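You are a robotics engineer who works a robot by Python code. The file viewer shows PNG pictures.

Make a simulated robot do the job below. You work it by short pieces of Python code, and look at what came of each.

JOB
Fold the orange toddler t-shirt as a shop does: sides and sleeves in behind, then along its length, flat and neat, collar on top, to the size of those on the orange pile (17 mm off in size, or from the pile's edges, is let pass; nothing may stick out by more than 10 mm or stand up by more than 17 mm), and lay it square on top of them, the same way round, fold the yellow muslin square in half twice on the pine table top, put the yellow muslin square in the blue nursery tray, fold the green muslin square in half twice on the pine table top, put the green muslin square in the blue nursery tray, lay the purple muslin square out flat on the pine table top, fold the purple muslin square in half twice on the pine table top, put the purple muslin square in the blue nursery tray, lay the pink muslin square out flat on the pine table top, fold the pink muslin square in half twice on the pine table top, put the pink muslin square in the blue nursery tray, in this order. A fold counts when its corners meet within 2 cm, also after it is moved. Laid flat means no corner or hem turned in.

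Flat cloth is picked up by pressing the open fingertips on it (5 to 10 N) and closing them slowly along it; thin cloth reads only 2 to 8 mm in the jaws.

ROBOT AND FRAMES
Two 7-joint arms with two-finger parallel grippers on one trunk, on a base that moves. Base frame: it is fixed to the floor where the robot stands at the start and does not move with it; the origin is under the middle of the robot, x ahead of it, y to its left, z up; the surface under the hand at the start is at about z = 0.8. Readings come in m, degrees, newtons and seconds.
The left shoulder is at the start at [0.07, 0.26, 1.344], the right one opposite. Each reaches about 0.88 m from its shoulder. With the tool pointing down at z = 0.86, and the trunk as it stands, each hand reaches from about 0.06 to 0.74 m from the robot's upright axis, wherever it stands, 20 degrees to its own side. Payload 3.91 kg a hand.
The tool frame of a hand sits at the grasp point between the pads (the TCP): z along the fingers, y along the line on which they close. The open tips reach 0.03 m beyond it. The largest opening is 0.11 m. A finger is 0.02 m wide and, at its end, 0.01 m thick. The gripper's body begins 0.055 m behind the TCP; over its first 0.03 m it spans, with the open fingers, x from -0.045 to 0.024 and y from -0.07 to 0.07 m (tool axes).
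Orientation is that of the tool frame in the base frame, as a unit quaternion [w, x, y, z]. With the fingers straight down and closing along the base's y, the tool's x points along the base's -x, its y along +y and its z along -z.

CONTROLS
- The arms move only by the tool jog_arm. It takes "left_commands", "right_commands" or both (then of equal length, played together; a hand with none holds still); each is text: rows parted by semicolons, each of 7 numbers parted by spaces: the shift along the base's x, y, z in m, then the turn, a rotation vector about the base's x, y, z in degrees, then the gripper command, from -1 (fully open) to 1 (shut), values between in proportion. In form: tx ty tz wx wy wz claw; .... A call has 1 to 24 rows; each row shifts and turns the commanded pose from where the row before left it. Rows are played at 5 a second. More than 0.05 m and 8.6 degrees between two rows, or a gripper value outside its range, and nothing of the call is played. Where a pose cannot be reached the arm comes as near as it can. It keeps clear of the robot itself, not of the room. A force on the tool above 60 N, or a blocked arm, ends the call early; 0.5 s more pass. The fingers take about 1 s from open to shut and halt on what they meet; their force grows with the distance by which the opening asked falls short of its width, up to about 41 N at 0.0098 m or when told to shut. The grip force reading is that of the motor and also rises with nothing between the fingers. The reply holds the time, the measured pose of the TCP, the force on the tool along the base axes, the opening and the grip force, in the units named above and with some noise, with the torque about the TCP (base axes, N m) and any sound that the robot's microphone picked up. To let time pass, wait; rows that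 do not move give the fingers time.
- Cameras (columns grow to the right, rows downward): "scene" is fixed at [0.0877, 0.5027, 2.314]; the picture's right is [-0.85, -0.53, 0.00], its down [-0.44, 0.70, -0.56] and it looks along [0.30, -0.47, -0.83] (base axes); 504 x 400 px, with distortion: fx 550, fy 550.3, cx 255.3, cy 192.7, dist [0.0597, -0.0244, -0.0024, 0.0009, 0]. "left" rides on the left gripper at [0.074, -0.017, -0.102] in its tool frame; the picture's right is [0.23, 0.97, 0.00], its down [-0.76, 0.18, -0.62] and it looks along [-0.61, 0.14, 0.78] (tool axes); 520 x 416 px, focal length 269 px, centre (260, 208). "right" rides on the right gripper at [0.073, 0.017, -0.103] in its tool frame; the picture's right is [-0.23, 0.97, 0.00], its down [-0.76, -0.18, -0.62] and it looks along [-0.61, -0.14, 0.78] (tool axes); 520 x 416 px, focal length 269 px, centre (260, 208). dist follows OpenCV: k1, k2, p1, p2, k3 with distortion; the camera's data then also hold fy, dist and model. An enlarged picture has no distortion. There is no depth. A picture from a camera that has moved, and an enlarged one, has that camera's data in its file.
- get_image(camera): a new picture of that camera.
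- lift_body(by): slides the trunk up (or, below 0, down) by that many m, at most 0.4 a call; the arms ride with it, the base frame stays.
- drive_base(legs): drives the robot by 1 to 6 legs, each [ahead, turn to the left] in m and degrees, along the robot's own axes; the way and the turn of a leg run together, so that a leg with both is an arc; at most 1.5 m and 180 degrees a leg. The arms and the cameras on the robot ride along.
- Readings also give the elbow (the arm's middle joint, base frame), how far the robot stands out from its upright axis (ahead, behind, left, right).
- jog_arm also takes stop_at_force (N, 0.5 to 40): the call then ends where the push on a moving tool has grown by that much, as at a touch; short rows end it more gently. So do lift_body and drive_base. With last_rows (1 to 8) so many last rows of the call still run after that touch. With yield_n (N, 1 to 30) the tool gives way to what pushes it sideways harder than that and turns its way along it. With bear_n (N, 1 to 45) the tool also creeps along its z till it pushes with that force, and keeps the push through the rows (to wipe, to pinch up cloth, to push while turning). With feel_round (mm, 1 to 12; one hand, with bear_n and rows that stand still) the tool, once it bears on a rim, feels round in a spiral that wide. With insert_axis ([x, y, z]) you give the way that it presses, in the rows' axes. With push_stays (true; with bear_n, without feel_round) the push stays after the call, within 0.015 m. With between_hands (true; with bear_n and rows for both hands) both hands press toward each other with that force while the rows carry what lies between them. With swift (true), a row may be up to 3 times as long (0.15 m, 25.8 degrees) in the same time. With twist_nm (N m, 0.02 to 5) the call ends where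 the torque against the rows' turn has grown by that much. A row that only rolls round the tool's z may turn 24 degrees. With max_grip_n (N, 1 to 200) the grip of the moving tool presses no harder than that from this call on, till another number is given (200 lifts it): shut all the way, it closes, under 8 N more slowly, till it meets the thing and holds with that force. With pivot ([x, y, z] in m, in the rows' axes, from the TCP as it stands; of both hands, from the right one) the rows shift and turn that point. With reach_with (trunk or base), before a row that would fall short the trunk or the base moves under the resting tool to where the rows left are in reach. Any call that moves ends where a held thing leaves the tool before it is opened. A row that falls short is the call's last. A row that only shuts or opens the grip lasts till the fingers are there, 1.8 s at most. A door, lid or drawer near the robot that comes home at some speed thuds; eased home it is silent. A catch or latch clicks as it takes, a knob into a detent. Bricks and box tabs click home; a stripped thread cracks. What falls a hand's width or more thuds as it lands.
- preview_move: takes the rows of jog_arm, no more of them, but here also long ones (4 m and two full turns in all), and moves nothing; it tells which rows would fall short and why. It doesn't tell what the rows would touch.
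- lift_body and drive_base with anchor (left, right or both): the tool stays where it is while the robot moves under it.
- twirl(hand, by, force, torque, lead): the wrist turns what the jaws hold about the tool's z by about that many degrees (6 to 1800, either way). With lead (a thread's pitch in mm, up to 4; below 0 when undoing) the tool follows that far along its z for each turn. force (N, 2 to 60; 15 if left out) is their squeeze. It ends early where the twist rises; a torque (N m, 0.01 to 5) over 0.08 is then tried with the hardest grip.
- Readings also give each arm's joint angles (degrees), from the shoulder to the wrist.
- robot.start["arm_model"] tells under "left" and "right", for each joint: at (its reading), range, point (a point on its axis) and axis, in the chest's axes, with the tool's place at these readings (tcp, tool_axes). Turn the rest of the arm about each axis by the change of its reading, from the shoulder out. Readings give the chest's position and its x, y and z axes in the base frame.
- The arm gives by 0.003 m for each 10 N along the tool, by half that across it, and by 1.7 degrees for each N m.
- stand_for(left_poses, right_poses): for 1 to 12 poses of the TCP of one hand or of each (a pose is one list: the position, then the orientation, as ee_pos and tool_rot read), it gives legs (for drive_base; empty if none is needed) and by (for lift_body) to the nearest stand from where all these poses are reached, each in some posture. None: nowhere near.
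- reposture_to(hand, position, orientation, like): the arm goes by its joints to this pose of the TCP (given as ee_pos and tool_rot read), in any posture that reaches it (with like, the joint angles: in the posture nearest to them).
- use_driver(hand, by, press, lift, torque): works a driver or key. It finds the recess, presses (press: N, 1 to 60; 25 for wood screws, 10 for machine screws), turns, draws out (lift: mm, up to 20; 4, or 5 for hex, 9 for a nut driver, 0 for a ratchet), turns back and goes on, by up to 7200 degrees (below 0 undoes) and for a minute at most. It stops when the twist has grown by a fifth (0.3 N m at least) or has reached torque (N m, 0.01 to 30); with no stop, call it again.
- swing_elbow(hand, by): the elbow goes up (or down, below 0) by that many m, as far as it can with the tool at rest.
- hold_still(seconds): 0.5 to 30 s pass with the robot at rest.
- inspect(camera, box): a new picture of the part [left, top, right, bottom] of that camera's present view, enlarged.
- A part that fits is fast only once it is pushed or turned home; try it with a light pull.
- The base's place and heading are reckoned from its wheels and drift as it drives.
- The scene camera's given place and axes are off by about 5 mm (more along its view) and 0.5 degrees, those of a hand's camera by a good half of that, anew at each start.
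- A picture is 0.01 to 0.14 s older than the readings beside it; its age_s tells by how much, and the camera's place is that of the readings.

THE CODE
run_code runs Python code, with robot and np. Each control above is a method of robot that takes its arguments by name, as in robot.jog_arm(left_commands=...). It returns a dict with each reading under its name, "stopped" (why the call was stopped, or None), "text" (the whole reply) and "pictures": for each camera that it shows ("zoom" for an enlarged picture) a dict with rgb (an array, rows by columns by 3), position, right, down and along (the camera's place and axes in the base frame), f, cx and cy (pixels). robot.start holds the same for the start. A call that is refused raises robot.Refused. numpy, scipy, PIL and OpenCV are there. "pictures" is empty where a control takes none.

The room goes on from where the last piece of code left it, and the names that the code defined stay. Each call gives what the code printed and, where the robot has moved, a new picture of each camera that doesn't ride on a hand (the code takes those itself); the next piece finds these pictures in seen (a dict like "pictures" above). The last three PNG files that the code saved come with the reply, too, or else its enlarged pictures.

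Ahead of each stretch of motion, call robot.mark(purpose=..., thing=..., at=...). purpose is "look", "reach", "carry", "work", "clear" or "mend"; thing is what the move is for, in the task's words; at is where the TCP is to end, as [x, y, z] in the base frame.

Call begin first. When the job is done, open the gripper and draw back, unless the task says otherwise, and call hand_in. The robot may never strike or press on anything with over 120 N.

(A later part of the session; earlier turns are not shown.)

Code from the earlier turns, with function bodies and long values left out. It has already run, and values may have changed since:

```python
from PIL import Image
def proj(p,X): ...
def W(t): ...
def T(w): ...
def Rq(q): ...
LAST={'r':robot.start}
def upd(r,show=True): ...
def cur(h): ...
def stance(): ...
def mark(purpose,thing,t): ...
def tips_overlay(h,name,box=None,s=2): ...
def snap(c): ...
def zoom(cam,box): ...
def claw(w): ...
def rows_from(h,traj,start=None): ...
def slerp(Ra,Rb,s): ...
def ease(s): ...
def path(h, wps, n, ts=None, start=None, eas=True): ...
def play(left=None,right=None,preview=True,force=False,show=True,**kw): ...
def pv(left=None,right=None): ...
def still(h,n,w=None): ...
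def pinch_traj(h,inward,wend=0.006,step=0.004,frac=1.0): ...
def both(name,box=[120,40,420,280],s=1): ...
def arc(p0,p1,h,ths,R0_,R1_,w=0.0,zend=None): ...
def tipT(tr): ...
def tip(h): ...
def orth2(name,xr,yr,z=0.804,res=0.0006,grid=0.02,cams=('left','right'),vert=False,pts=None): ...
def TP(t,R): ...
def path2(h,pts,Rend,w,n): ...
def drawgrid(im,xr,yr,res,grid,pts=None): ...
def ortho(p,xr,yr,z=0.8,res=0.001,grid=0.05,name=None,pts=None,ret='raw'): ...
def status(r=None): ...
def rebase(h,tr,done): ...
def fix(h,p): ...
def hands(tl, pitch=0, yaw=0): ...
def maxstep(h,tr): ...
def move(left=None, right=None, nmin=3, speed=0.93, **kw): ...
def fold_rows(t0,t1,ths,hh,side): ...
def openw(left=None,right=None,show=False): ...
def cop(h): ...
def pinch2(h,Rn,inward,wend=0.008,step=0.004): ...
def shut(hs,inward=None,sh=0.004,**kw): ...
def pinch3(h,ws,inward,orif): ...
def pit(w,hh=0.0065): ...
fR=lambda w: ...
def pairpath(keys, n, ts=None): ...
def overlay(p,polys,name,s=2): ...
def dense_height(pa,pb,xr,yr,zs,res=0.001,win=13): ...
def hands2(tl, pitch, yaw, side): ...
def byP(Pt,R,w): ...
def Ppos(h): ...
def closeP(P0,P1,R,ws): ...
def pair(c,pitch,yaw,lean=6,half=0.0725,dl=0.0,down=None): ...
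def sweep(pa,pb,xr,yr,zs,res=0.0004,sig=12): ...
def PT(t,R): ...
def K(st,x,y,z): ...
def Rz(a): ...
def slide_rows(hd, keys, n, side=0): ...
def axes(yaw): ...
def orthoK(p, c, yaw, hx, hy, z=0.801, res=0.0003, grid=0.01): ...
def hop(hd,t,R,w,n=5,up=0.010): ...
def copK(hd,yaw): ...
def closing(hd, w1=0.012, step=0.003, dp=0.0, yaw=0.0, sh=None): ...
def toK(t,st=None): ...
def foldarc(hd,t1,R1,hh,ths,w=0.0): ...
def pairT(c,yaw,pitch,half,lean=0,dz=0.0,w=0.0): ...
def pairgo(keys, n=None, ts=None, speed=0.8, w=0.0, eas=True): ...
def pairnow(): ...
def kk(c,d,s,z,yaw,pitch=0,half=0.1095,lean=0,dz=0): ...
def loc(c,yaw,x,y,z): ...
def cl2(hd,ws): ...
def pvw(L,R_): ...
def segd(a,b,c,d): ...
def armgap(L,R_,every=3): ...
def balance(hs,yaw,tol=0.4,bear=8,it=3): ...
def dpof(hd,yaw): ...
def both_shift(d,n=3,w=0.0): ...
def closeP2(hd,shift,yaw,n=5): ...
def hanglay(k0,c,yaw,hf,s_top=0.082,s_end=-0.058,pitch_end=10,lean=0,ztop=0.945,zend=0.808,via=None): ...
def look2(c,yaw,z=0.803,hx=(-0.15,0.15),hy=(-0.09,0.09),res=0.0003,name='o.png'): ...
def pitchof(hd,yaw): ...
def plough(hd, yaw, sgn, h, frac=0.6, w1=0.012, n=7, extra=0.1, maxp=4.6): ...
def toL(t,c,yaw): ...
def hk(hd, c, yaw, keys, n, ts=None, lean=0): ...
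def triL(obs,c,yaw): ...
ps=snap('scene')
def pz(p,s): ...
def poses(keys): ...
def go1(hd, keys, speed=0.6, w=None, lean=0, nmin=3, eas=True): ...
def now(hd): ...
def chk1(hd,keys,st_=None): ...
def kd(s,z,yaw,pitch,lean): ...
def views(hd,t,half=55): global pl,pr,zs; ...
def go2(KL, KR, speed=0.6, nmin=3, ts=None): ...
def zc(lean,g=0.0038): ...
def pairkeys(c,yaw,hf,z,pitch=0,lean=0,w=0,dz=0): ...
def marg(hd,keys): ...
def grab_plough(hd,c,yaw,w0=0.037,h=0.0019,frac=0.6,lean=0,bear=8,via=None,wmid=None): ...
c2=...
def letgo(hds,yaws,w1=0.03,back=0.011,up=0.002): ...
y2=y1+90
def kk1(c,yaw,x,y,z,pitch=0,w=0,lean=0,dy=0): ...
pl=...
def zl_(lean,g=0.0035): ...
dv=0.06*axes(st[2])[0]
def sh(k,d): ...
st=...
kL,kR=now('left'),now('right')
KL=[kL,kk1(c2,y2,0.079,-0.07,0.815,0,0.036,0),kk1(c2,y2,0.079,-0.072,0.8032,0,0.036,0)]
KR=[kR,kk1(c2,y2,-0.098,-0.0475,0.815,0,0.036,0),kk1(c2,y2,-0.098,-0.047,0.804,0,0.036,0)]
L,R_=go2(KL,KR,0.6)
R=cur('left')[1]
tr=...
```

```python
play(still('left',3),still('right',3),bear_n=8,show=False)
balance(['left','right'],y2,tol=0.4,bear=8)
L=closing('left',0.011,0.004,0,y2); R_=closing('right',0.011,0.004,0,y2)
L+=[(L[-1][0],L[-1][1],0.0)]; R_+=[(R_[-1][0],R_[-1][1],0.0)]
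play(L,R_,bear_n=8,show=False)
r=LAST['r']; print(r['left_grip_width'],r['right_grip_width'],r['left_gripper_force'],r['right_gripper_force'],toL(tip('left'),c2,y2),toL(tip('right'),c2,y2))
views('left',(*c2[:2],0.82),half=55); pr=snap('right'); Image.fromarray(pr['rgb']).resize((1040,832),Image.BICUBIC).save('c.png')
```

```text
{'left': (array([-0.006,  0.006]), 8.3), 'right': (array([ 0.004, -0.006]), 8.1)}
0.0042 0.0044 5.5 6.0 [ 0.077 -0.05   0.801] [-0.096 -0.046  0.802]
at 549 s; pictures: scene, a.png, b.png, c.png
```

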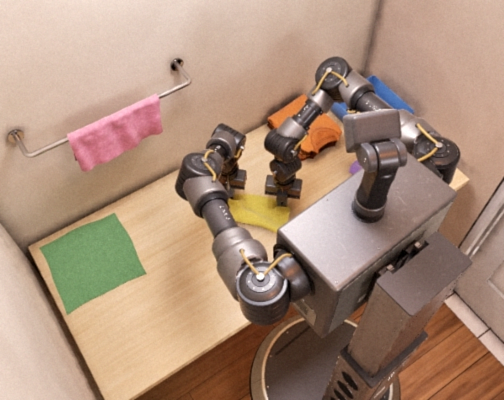

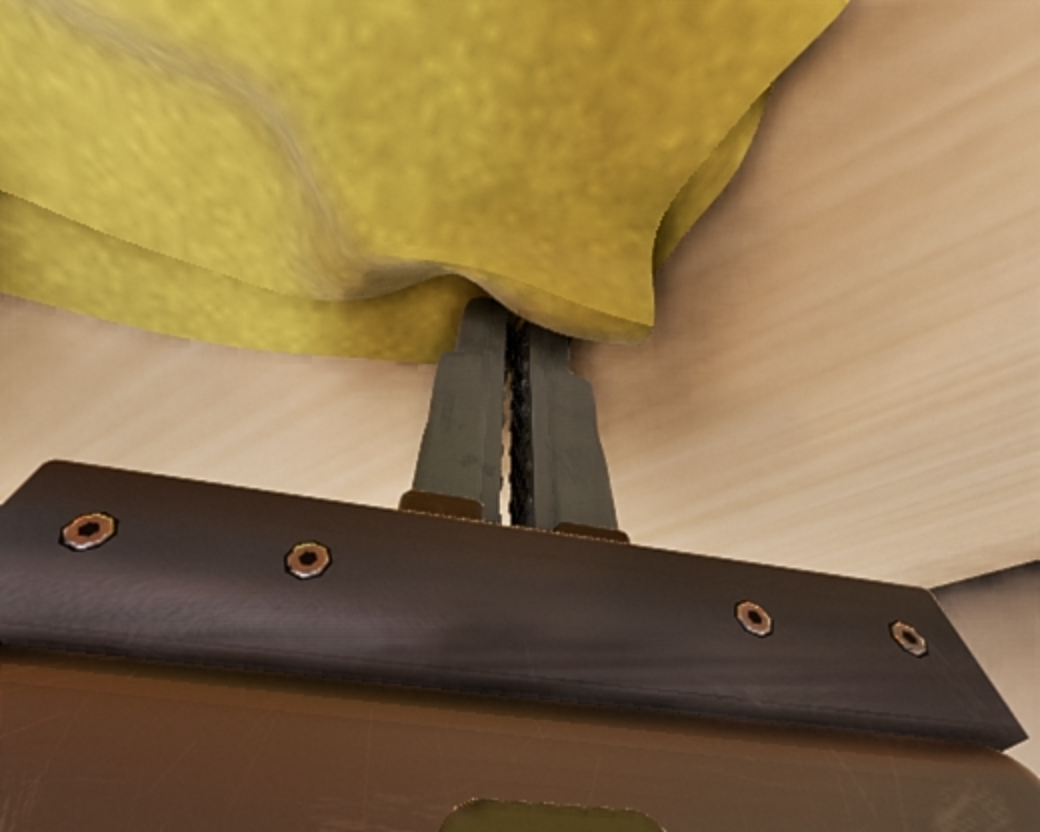

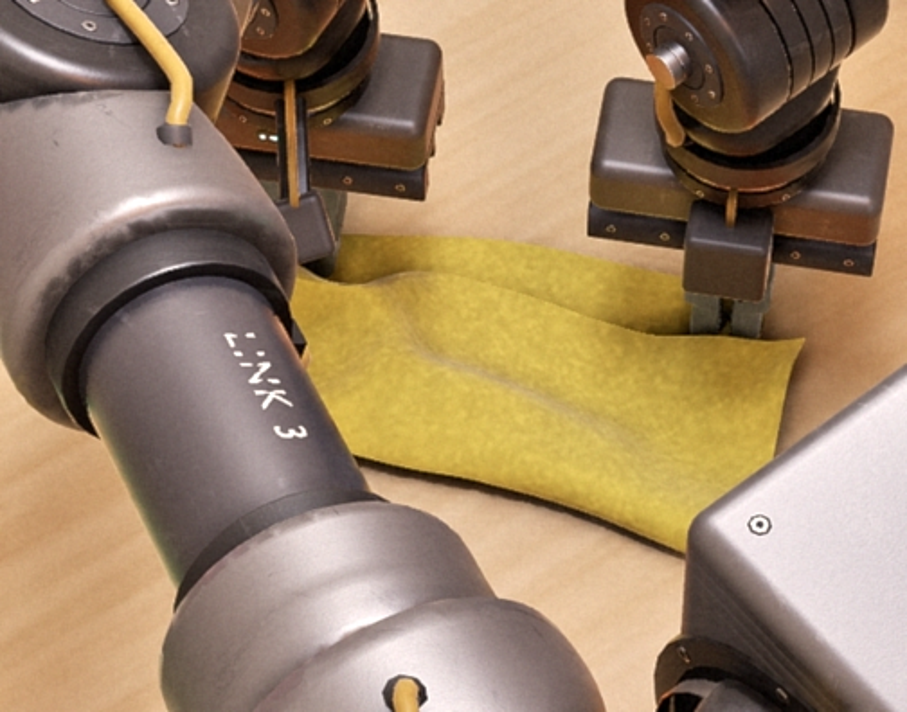

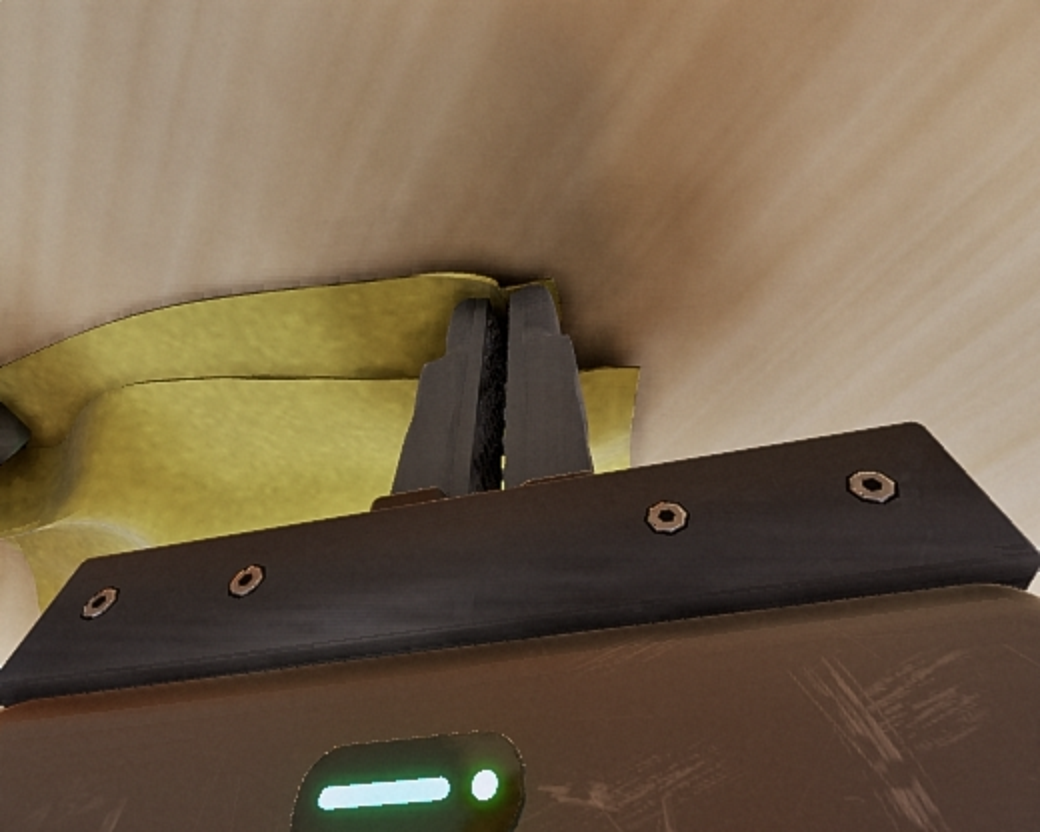

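```python
RL,RR=cur('left')[1],cur('right')[1]
L=[(TP(loc(c2,y2,x,-0.05,z),RL),RL,0.0) for x,z in [(0.074,0.8005),(0.072,0.8005),(0.0715,0.802),(0.071,0.807),(0.071,0.82),(0.071,0.835)]]
R_=[(TP(loc(c2,y2,x,-0.046,z),RR),RR,0.0) for x,z in [(-0.093,0.801),(-0.091,0.801),(-0.0905,0.802),(-0.09,0.807),(-0.09,0.82),(-0.09,0.835)]]
play(L,R_)
views('left',(*c2[:2],0.82),half=55); pr=snap('right'); Image.fromarray(pr['rgb']).resize((1040,832),Image.BICUBIC).save('c.png')
```

```text
t=550.2 stance [ 0.193 -0.035  4.713  1.27 ]
  l p [0.742 0.004 0.861] z [ 0.  0. -1.] x [-0.72  0.69  0.  ] w 0.0023 g 41.5 F [-0.5 -1.3 -0.6] q [  84   -8 -115   61  -66    6  113] elb [0.61 0.18 1.22]
  r p [ 0.625 -0.114  0.861] z [-0.  0. -1.] x [ 0.72 -0.69 -0.  ] w 0.0023 g 41.0 F [ 1.5  1.1 -0.8] q [  88   13 -120  109  -61  -11   52] elb [ 0.66 -0.32  1.24]
at 550 s; pictures: scene, a.png, b.png, c.png
```

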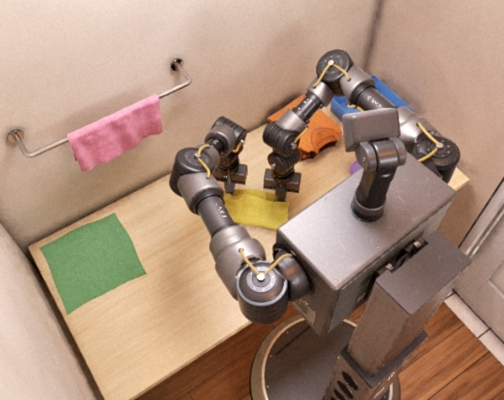

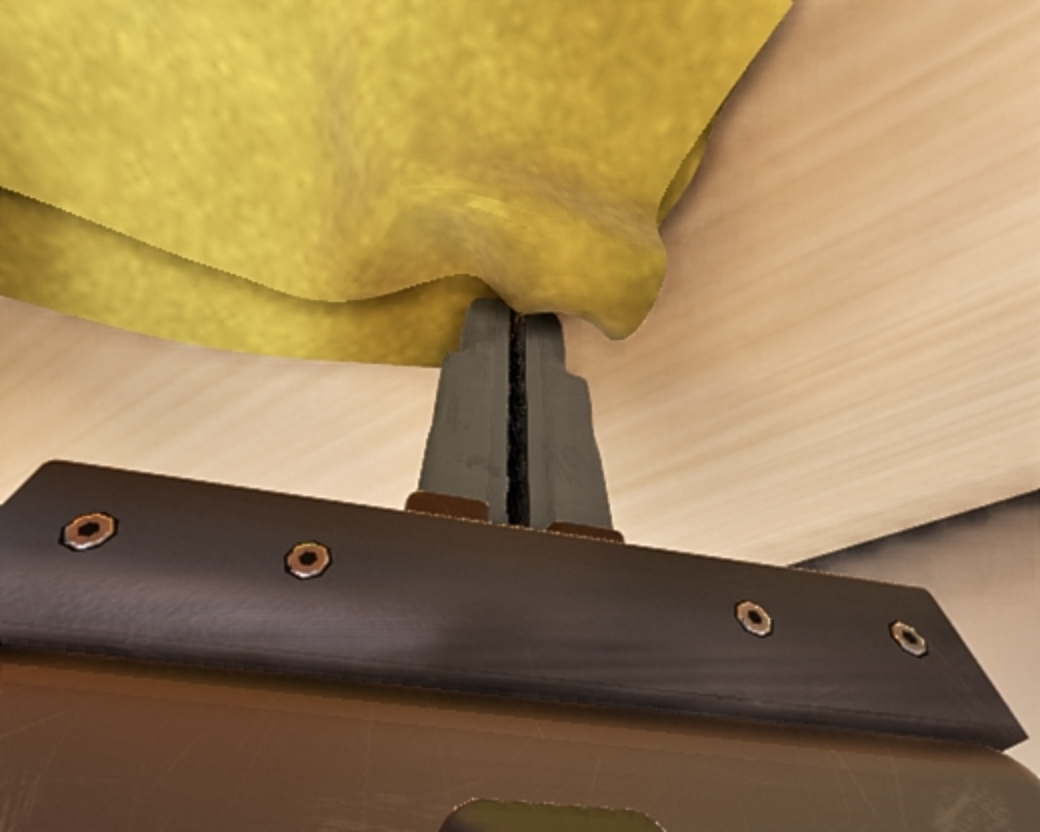

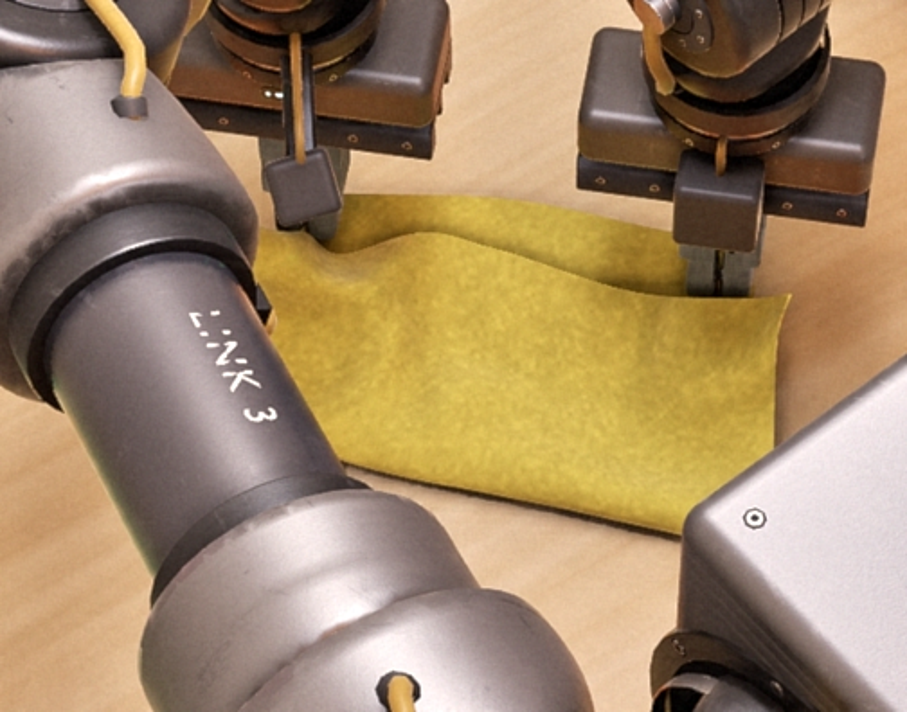

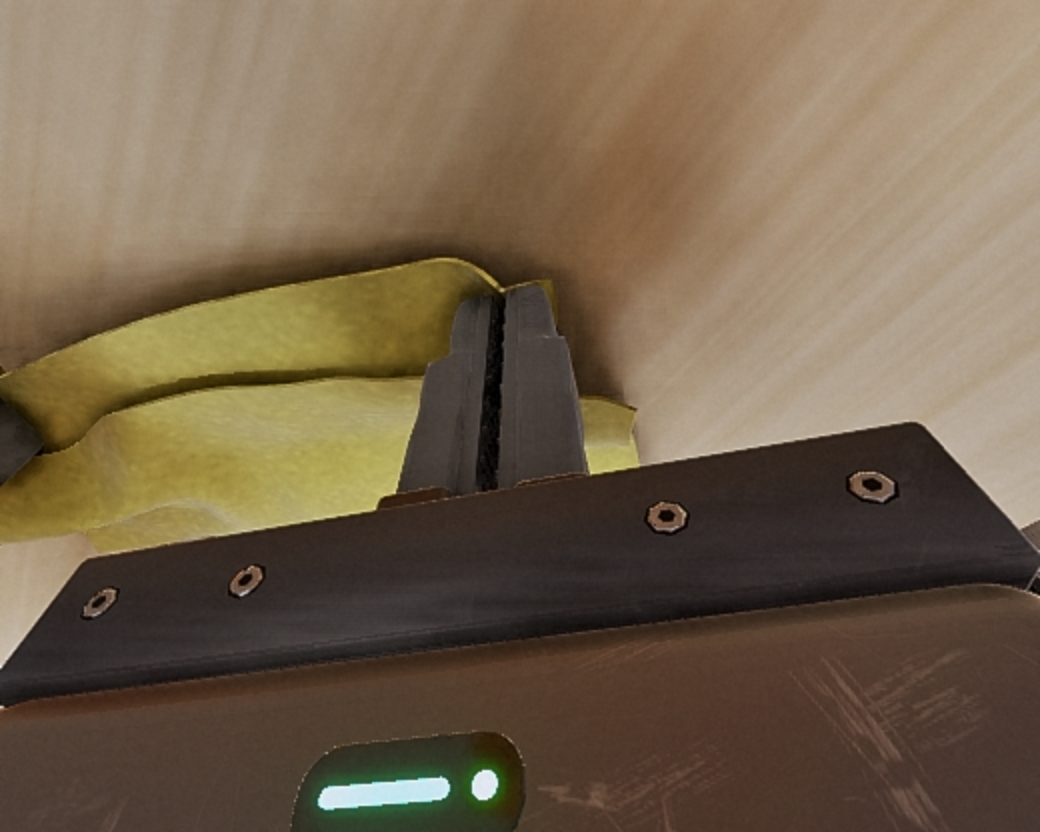

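```python
c3=np.array([0.675,-0.02,0]); hx=0.078
kL,kR=now('left'),now('right')
def pairx(y,z,lean=0,pt=6,x0=0.0): return kk1(c3,y2,x0+hx,y,z,-pt,0,lean),kk1(c3,y2,x0-hx,y,z,pt,0,-lean)
ks=[pairx(-0.025,0.90,x0=-0.014),pairx(0.02,0.99,x0=-0.008),pairx(0.10,1.05)]
KL=[kL]+[k[0] for k in ks]; KR=[kR]+[k[1] for k in ks]
print(marg('left',KL[1:]+[pairx(-0.112,0.805)[0]]),marg('right',KR[1:]+[pairx(-0.112,0.805)[1]]))
L,R_=go2(KL,KR,0.7); print(len(L)); armgap(L,R_,4)
if play(L,R_):
    views('left',(*loc(c3,y2,0,0.1,0.93),),half=65); pr=snap('right'); Image.fromarray(pr['rgb']).resize((1040,832),Image.BICUBIC).save('c.png')
```

```text
([14, 16, 17, -9], [114, 124, 132, 118]) ([18, 17, 16, 19], [58, 72, 87, 28])
11
0 wrist 0.176 fore 0.176 [  84.   -7. -110.   61.  -70.    5.  111.] [  87.   15. -115.  111.  -66.  -13.   52.]
4 wrist 0.200 fore 0.200 [  97.    0. -110.   77.  -69.   16.  119.] [ 101.   14. -112.  123.  -65.   -7.   65.]
8 wrist 0.202 fore 0.202 [ 110.   13. -110.  101.  -67.   21.  130.] [ 115.    3. -106.  128.  -62.    6.   82.]
10 wrist 0.202 fore 0.202 [ 113.   17. -110.  107.  -67.   22.  132.] [ 118.   -1. -104.  127.  -61.    8.   87.]
t=553.8 stance [ 0.193 -0.035  4.708  1.27 ]
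  l p [0.659 0.107 1.08 ] z [-0.07 -0.07 -0.99] x [-0.71  0.7  -0.  ] w 0.0023 g 40.5 F [ 0.6 -0.1 -0.6] q [ 112   17 -108  108  -68   21  132] elb [0.58 0.34 1.4 ]
  r p [ 0.547 -0.009  1.08 ] z [ 0.07  0.07 -0.99] x [ 0.72 -0.7   0.  ] w 0.0023 g 41.4 F [-0.2  0.4 -0.5] q [114   0 -99 127 -68   8  87] elb [ 0.63 -0.23  1.42]
at 554 s; pictures: scene, a.png, b.png, c.png
```

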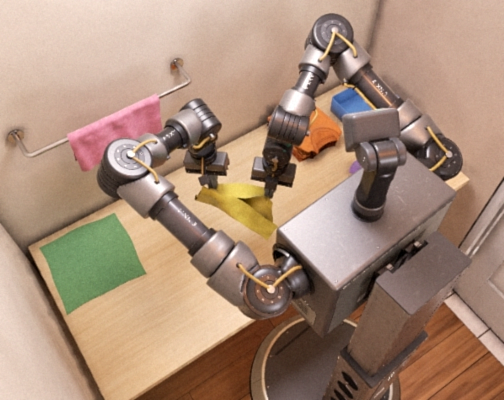

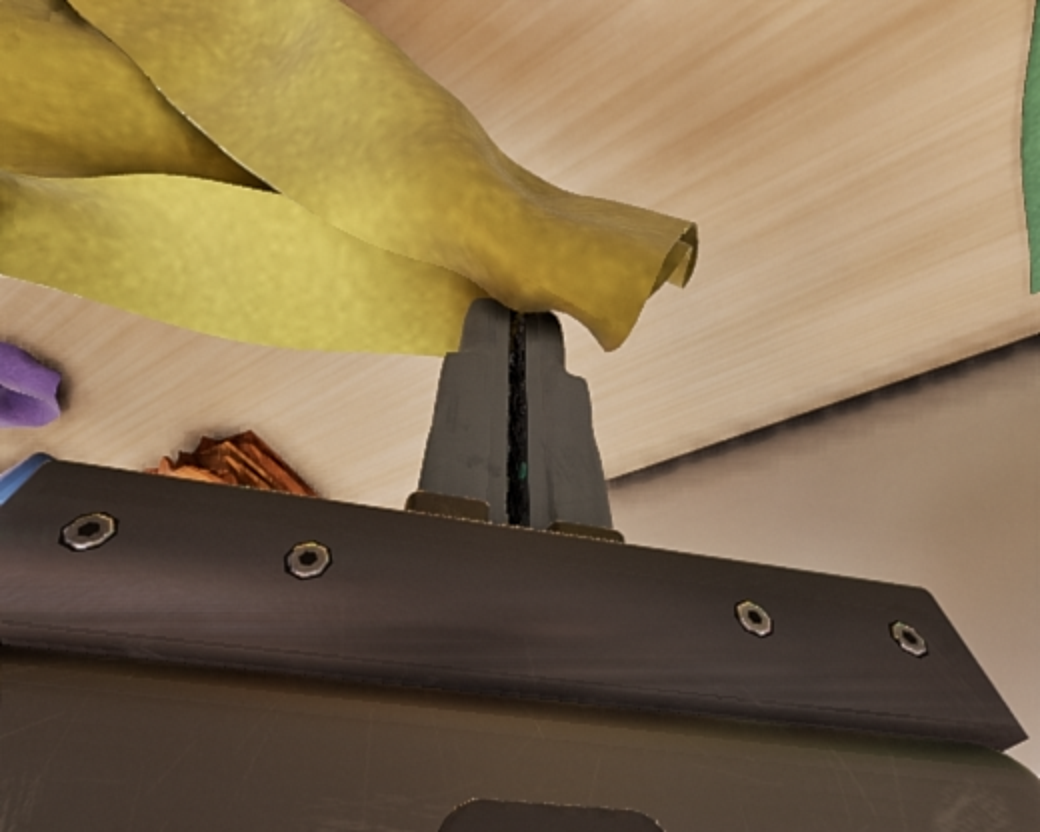

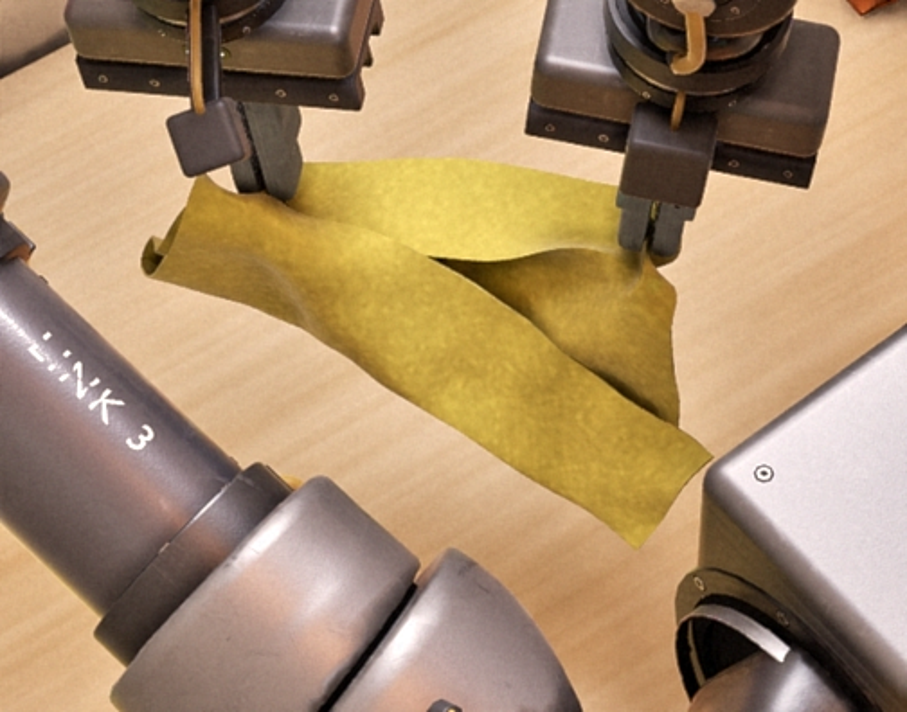

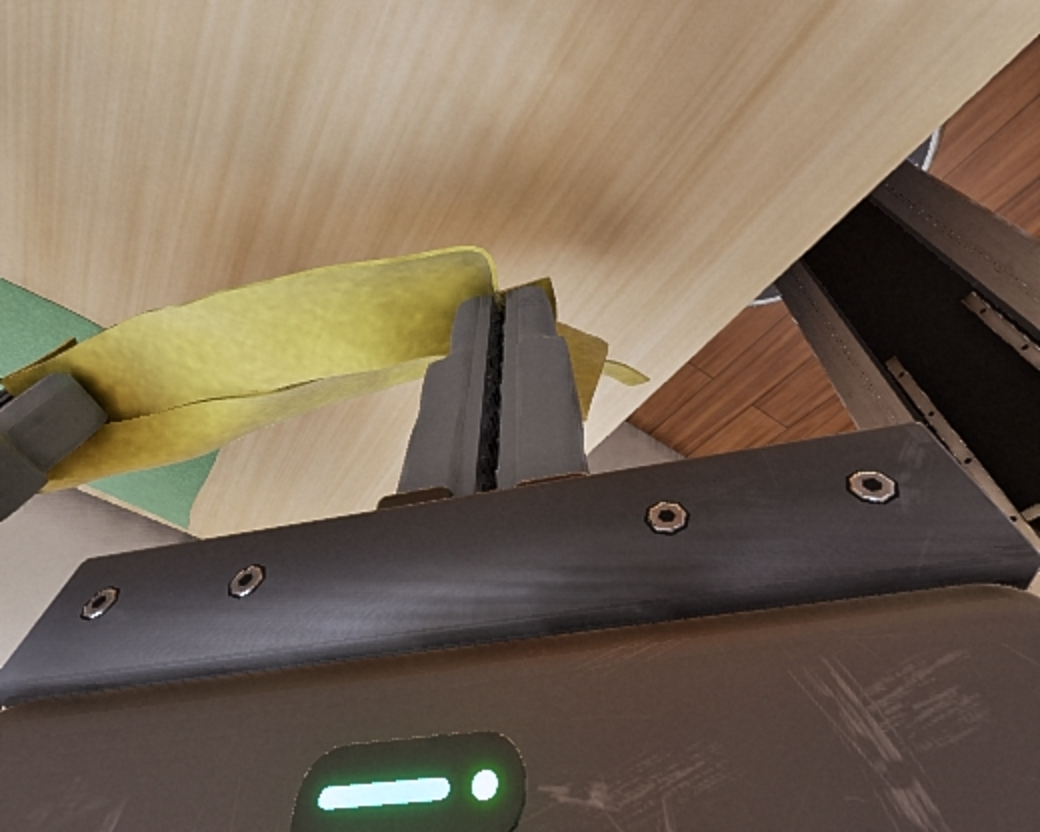

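```python
zl=zoom('left',(205,110,315,198)); Image.fromarray(zl['rgb']).resize((1040,832),Image.BICUBIC).save('a.png')
zr=zoom('right',(0,160,110,248)); Image.fromarray(zr['rgb']).resize((1040,832),Image.BICUBIC).save('b.png')
c=proj(ps,W(tip('left'))); z2=zoom('scene',(c[0]-22,c[1]-16,c[0]+22,c[1]+19)); Image.fromarray(z2['rgb']).resize((1008,792),Image.BICUBIC).save('c.png')
```

```text
at 554 s; pictures: a.png, b.png, c.png
```

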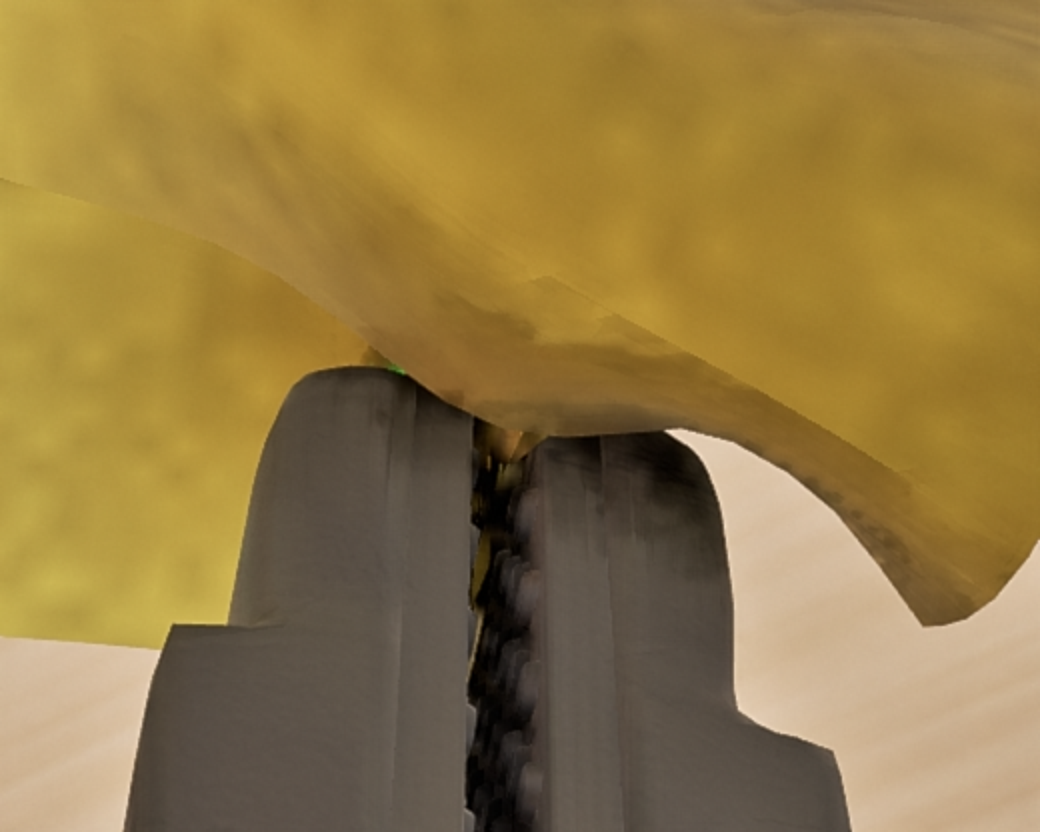

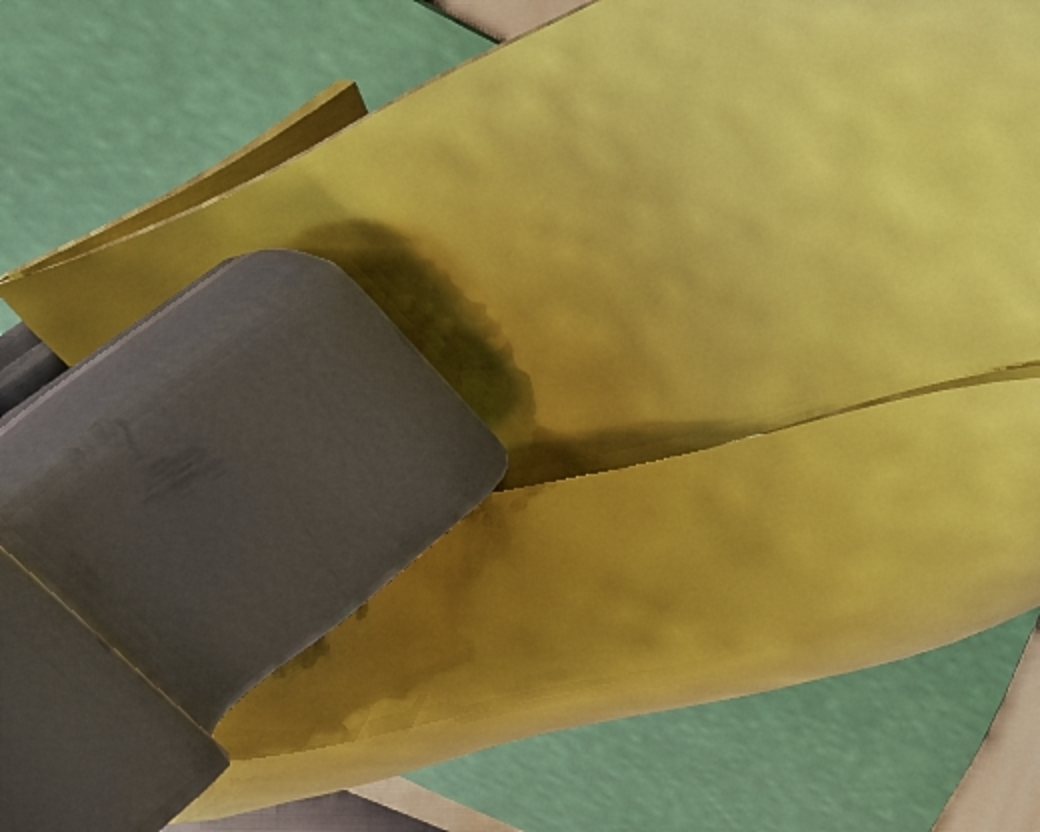

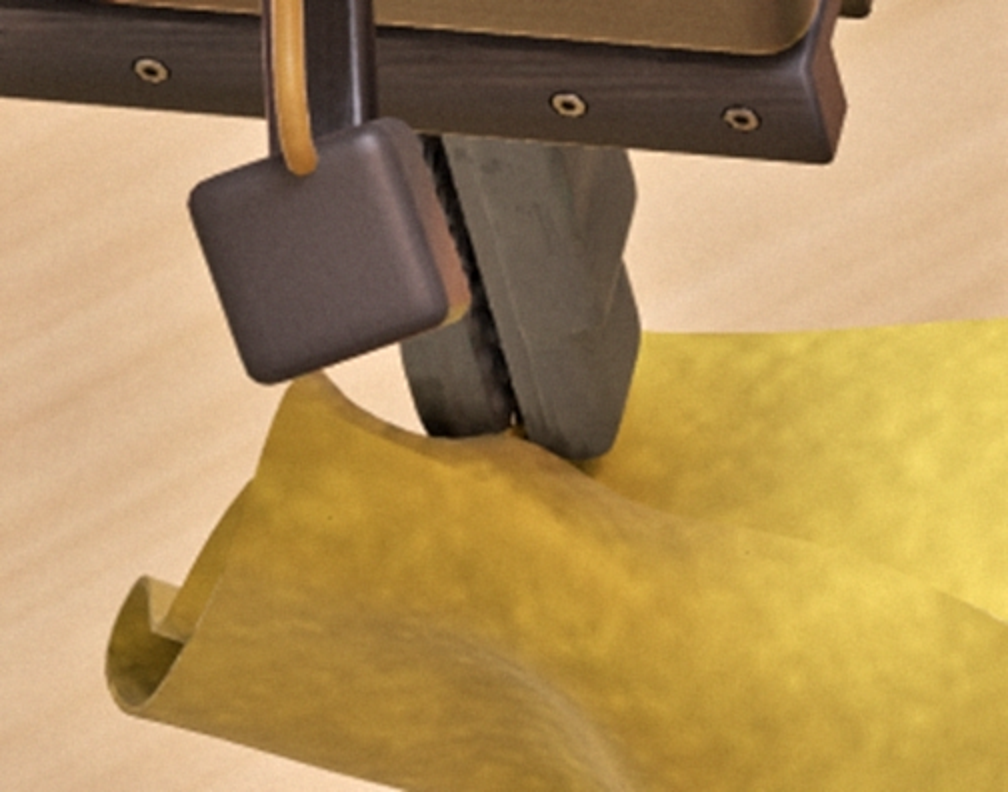

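```python
kL,kR=now('left'),now('right')
ks=[pairx(0.03,1.05,25),pairx(-0.02,1.04,48)]
KL=[kL]+[k[0] for k in ks]; KR=[kR]+[k[1] for k in ks]
print(marg('left',KL[1:]),marg('right',KR[1:]))
L,R_=go2(KL,KR,0.9); print(len(L)); armgap(L,R_,4)
if play(L,R_):
    views('left',(*loc(c3,y2,0,0.0,0.95),),half=65); pr=snap('right'); Image.fromarray(pr['rgb']).resize((1040,832),Image.BICUBIC).save('c.png')
```

```text
([22, 27], [131, 115]) ([8, -9], [93, 97])
9
0 wrist 0.200 fore 0.200 [ 112.   18. -108.  108.  -66.   19.  133.] [ 119.   -2. -104.  127.  -63.    8.   87.]
4 wrist 0.197 fore 0.197 [101.  26. -97. 114. -59.  -6. 131.] [ 127.  -16. -115.  126.  -70.    7.   94.]
8 wrist 0.189 fore 0.189 [ 81.  31. -83. 117. -50. -27. 116.] [ 121.  -23. -121.  123.  -84.    4.   97.]
PREVIEW: right hand would fall short: row 7, 8, 9 (row 7: the arm would meet the robot's body; short by 0.004 m and 2.0 degrees; the last pose is in reach with the trunk moved by -0.2 m; with reach_with the robot looks for a place from which the rows are in reach)
at 554 s; pictures: scene
```

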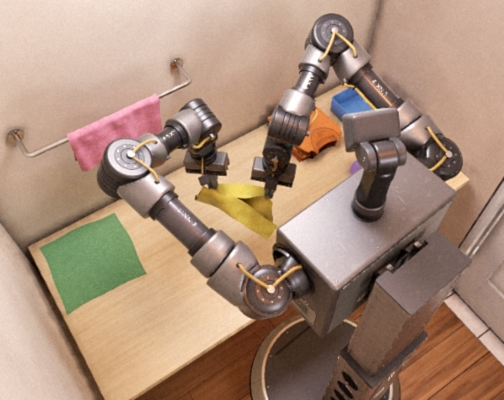

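```python
KL=[kL,pairx(0.07,1.05,28)[0],pairx(0.04,1.045,56)[0]]; KR=[kR,pairx(0.07,1.05,6)[1],pairx(0.04,1.045,14)[1]]
print(marg('left',KL[1:]),marg('right',KR[1:]))
L,R_=go2(KL,KR,0.95); print(len(L)); armgap(L,R_,4)
if play(L,R_):
    views('left',(*loc(c3,y2,0,0.04,0.95),),half=65); pr=snap('right'); Image.fromarray(pr['rgb']).resize((1040,832),Image.BICUBIC).save('c.png')
```

```text
([21, 14], [133, 107]) ([16, 17], [86, 87])
10
0 wrist 0.201 fore 0.201 [ 112.   19. -108.  109.  -66.   18.  133.] [ 118.   -1. -103.  127.  -63.    8.   87.]
4 wrist 0.216 fore 0.216 [102.  32. -97. 123. -59.  -7. 134.] [ 121.   -2. -107.  127.  -63.    8.   86.]
8 wrist 0.244 fore 0.244 [ 78.  42. -83. 130. -44. -32. 113.] [ 123.   -5. -111.  127.  -66.    7.   87.]
9 wrist 0.248 fore 0.248 [ 73.  43. -79. 130. -41. -34. 108.] [ 123.   -5. -111.  127.  -66.    6.   87.]
t=556.3 stance [ 0.193 -0.035  4.708  1.271]
  l p [0.684 0.083 1.062] z [ 0.55 -0.62 -0.56] x [-0.47  0.33 -0.82] w 0.0023 g 40.7 F [ 0.3 -0.3 -0.9] q [ 86  43 -98 130 -28 -33 109] elb [0.52 0.49 1.24]
  r p [ 0.585 -0.045  1.073] z [ 0.24 -0.09 -0.97] x [ 0.68 -0.69  0.24] w 0.0023 g 40.9 F [-0.1  0.2 -0.7] q [ 120   -4 -108  127  -70    6   87] elb [ 0.61 -0.2   1.45]
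at 557 s; pictures: scene, a.png, b.png, c.png
```

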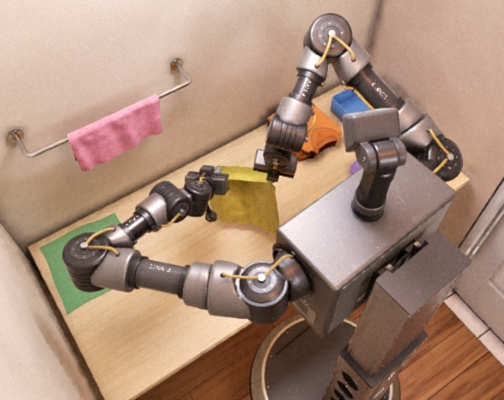

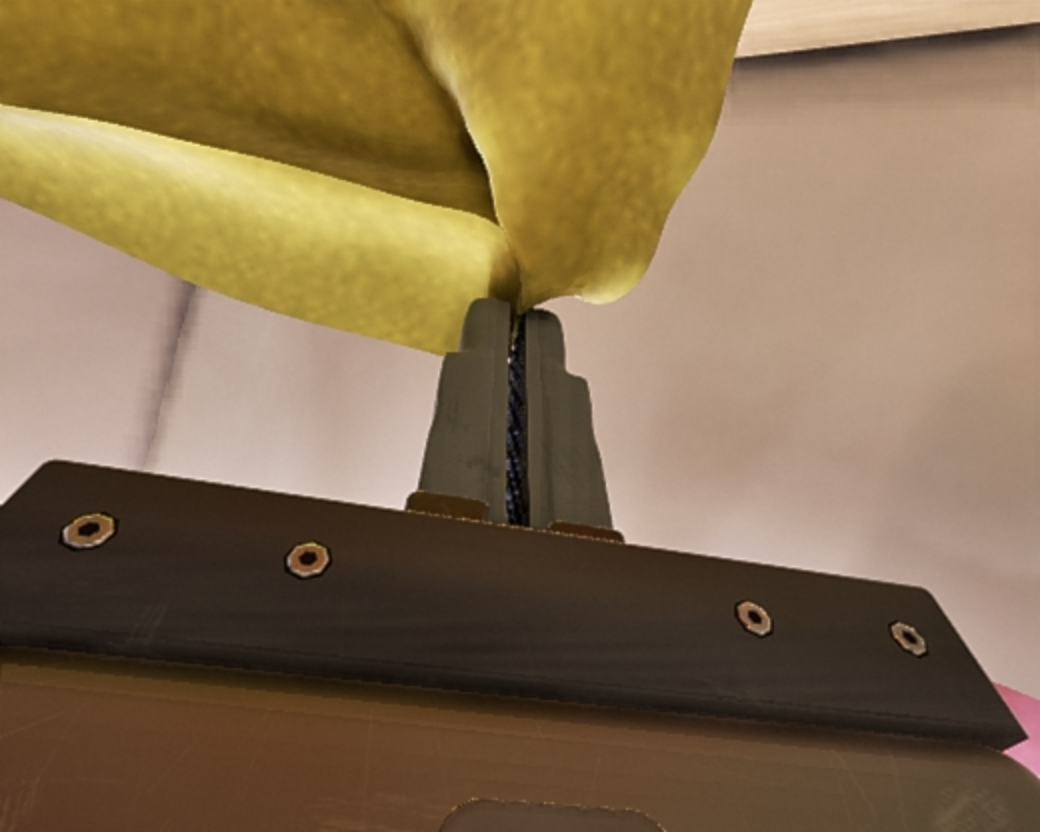

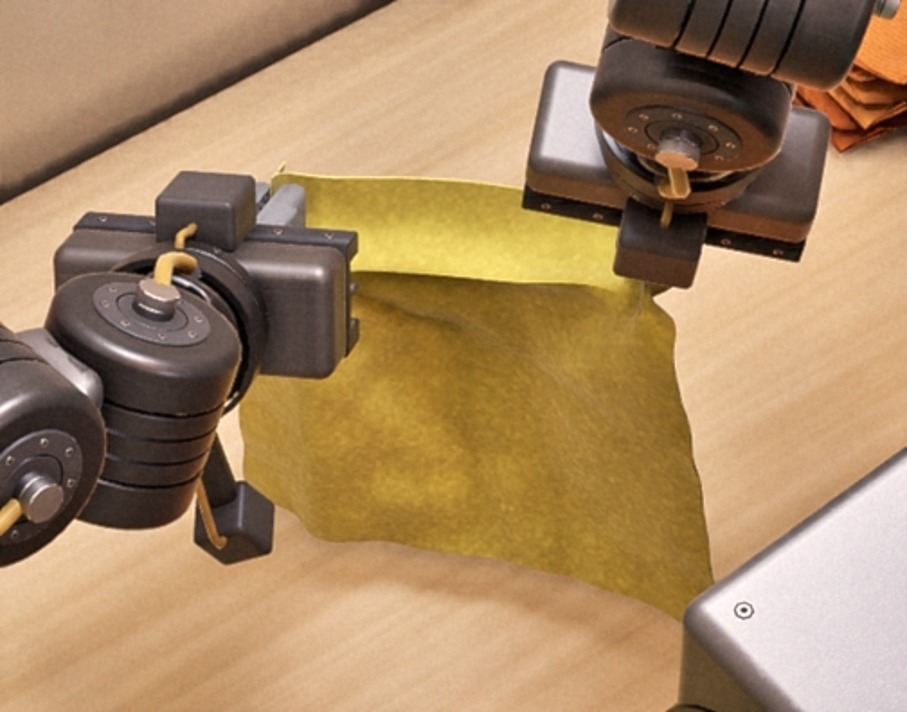

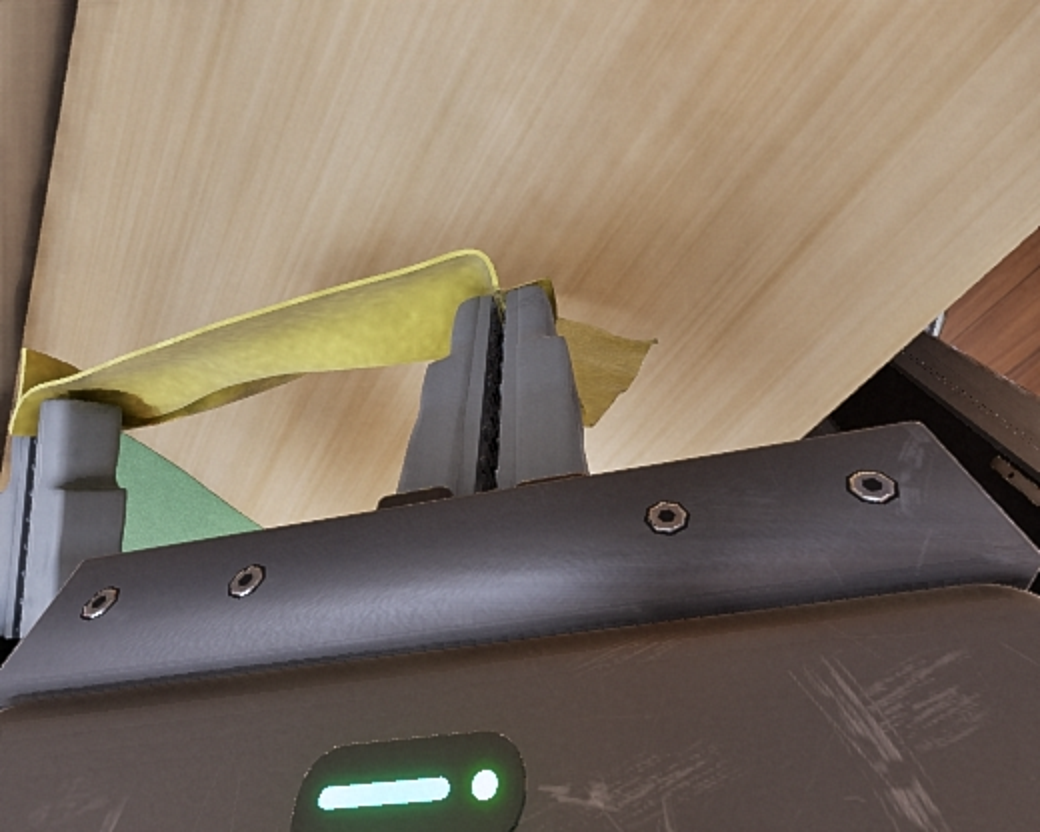

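```python
import inspect as _ins
print(now('left'),now('right'))
print(c3,y2,hx)
```

```text
(np.float64(0.7008590736477641), np.float64(0.06418494737243177), np.float64(1.0449837550639172), np.float64(46.07256591282741), np.float64(-6.004422874072747), 0.0, np.float64(55.69251607942878)) (np.float64(0.5918339932409128), np.float64(-0.048045856076366536), np.float64(1.0444330809517761), np.float64(45.943082542615855), np.float64(6.039968327671941), 0.0, np.float64(-13.843239283516388))
[ 0.675 -0.02   0.   ] 46 0.078
at 557 s; pictures: none, as the robot has not moved
```

```python
import dis
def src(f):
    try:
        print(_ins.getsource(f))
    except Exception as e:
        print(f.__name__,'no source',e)
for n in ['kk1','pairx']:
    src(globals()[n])
print(pairx(0.04,1.045,14))
print(pairx(0.0,1.0,0,0))
print(pairx(0.1,1.0,0,0,0.02))
print(kk1(c3,46,0.1,0,0.9), kk1(c3,46,0,0.1,0.9))
ps=snap('scene')
print(ps.keys())
from PIL import Image
Image.fromarray(ps['rgb']).resize((1008,800),Image.LANCZOS).save('a.png')
```

```text
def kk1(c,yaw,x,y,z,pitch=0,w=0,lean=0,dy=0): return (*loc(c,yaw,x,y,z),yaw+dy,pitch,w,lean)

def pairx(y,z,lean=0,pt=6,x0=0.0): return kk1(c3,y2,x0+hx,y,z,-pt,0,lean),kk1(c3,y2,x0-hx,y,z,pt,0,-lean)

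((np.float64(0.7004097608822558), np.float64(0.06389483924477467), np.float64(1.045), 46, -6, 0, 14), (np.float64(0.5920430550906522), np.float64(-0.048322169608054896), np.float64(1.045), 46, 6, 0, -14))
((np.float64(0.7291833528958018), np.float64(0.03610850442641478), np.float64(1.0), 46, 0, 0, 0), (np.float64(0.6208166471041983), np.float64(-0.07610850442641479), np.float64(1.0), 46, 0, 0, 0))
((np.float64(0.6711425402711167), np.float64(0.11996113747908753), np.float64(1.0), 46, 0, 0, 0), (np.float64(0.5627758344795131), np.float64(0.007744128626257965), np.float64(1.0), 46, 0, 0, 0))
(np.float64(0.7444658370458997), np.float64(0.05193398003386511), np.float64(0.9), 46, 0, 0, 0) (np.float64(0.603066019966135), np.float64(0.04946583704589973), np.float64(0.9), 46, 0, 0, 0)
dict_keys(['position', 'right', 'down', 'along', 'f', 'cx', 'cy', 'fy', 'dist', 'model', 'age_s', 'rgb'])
at 560 s; pictures: a.png
```

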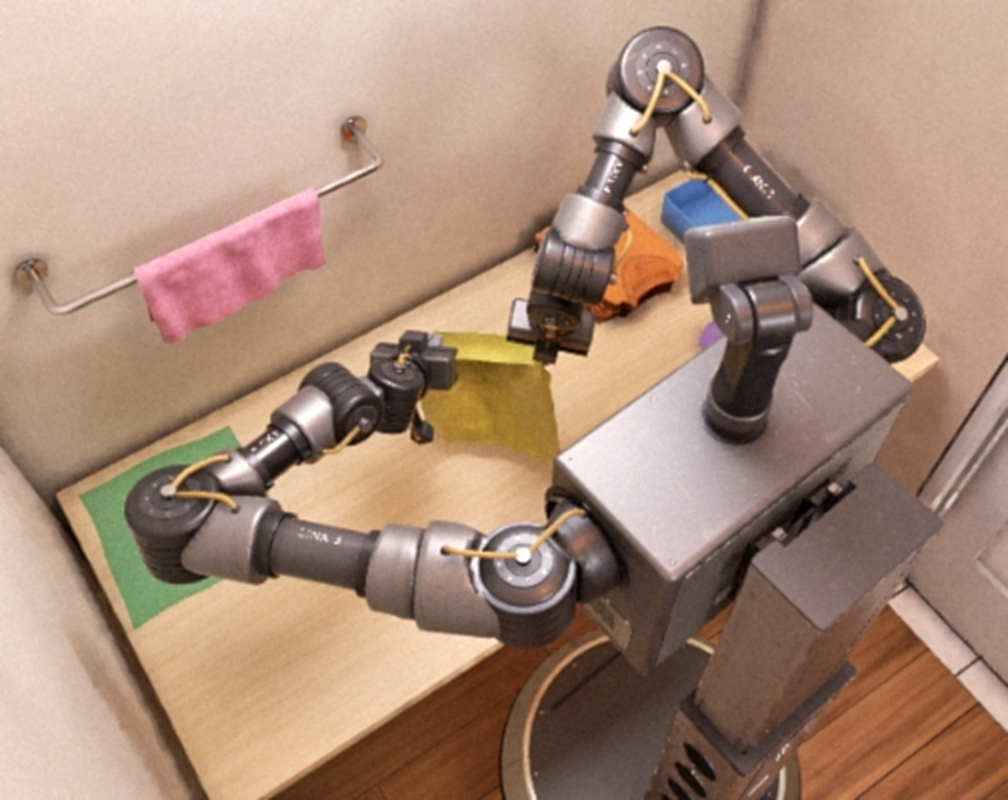

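```python
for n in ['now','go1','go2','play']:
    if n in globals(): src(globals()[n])
pl=snap('left'); pr=snap('right')
Image.fromarray(np.hstack([pl['rgb'],pr['rgb']])).resize((1560,624),Image.BICUBIC).save('a.png')
c=proj(ps,W(np.array([0.65,0.0,0.95]))); zs=zoom('scene',(c[0]-60,c[1]-48,c[0]+60,c[1]+48))
Image.fromarray(zs['rgb']).resize((907,int(zs['rgb'].shape[0]*1.8)),Image.BICUBIC).save('b.png')
```

```text
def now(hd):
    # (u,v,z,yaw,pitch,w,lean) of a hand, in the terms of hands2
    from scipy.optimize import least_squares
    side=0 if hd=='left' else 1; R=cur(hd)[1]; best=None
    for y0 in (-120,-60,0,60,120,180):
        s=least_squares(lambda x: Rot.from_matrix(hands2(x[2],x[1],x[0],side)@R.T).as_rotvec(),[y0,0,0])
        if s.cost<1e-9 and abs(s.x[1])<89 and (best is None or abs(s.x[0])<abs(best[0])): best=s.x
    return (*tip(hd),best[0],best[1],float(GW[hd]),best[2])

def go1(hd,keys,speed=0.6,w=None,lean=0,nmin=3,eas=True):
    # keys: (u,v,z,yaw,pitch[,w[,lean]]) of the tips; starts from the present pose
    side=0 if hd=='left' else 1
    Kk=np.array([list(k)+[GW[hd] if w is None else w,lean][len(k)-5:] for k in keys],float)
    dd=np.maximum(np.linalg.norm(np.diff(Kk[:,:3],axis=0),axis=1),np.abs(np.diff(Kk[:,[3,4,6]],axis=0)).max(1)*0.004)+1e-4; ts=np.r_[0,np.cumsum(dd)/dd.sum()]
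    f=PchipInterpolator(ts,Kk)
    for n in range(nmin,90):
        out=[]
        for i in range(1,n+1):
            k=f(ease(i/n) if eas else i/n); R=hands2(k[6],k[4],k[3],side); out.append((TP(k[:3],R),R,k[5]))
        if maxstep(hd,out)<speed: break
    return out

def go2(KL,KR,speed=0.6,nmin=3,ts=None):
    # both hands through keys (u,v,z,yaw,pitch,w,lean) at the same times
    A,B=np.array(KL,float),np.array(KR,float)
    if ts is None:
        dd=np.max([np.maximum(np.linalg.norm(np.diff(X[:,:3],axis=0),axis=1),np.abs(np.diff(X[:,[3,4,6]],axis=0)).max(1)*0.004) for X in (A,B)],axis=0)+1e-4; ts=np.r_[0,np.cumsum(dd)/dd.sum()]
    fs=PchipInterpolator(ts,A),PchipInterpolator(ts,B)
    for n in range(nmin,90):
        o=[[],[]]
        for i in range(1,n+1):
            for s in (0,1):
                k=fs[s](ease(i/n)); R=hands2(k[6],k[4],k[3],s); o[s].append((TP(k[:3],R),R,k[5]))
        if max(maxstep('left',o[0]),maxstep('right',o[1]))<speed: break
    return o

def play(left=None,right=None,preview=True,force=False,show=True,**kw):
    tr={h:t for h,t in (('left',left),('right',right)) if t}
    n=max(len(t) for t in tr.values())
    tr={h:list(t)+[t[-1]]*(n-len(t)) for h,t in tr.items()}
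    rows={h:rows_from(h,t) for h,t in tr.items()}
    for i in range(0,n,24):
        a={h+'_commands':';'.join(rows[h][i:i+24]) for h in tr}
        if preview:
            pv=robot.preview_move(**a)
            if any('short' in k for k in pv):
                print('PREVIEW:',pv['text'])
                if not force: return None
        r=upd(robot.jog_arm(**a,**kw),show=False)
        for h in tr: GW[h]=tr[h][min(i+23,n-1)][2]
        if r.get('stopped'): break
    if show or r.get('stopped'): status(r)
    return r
at 560 s; pictures: a.png, b.png
```

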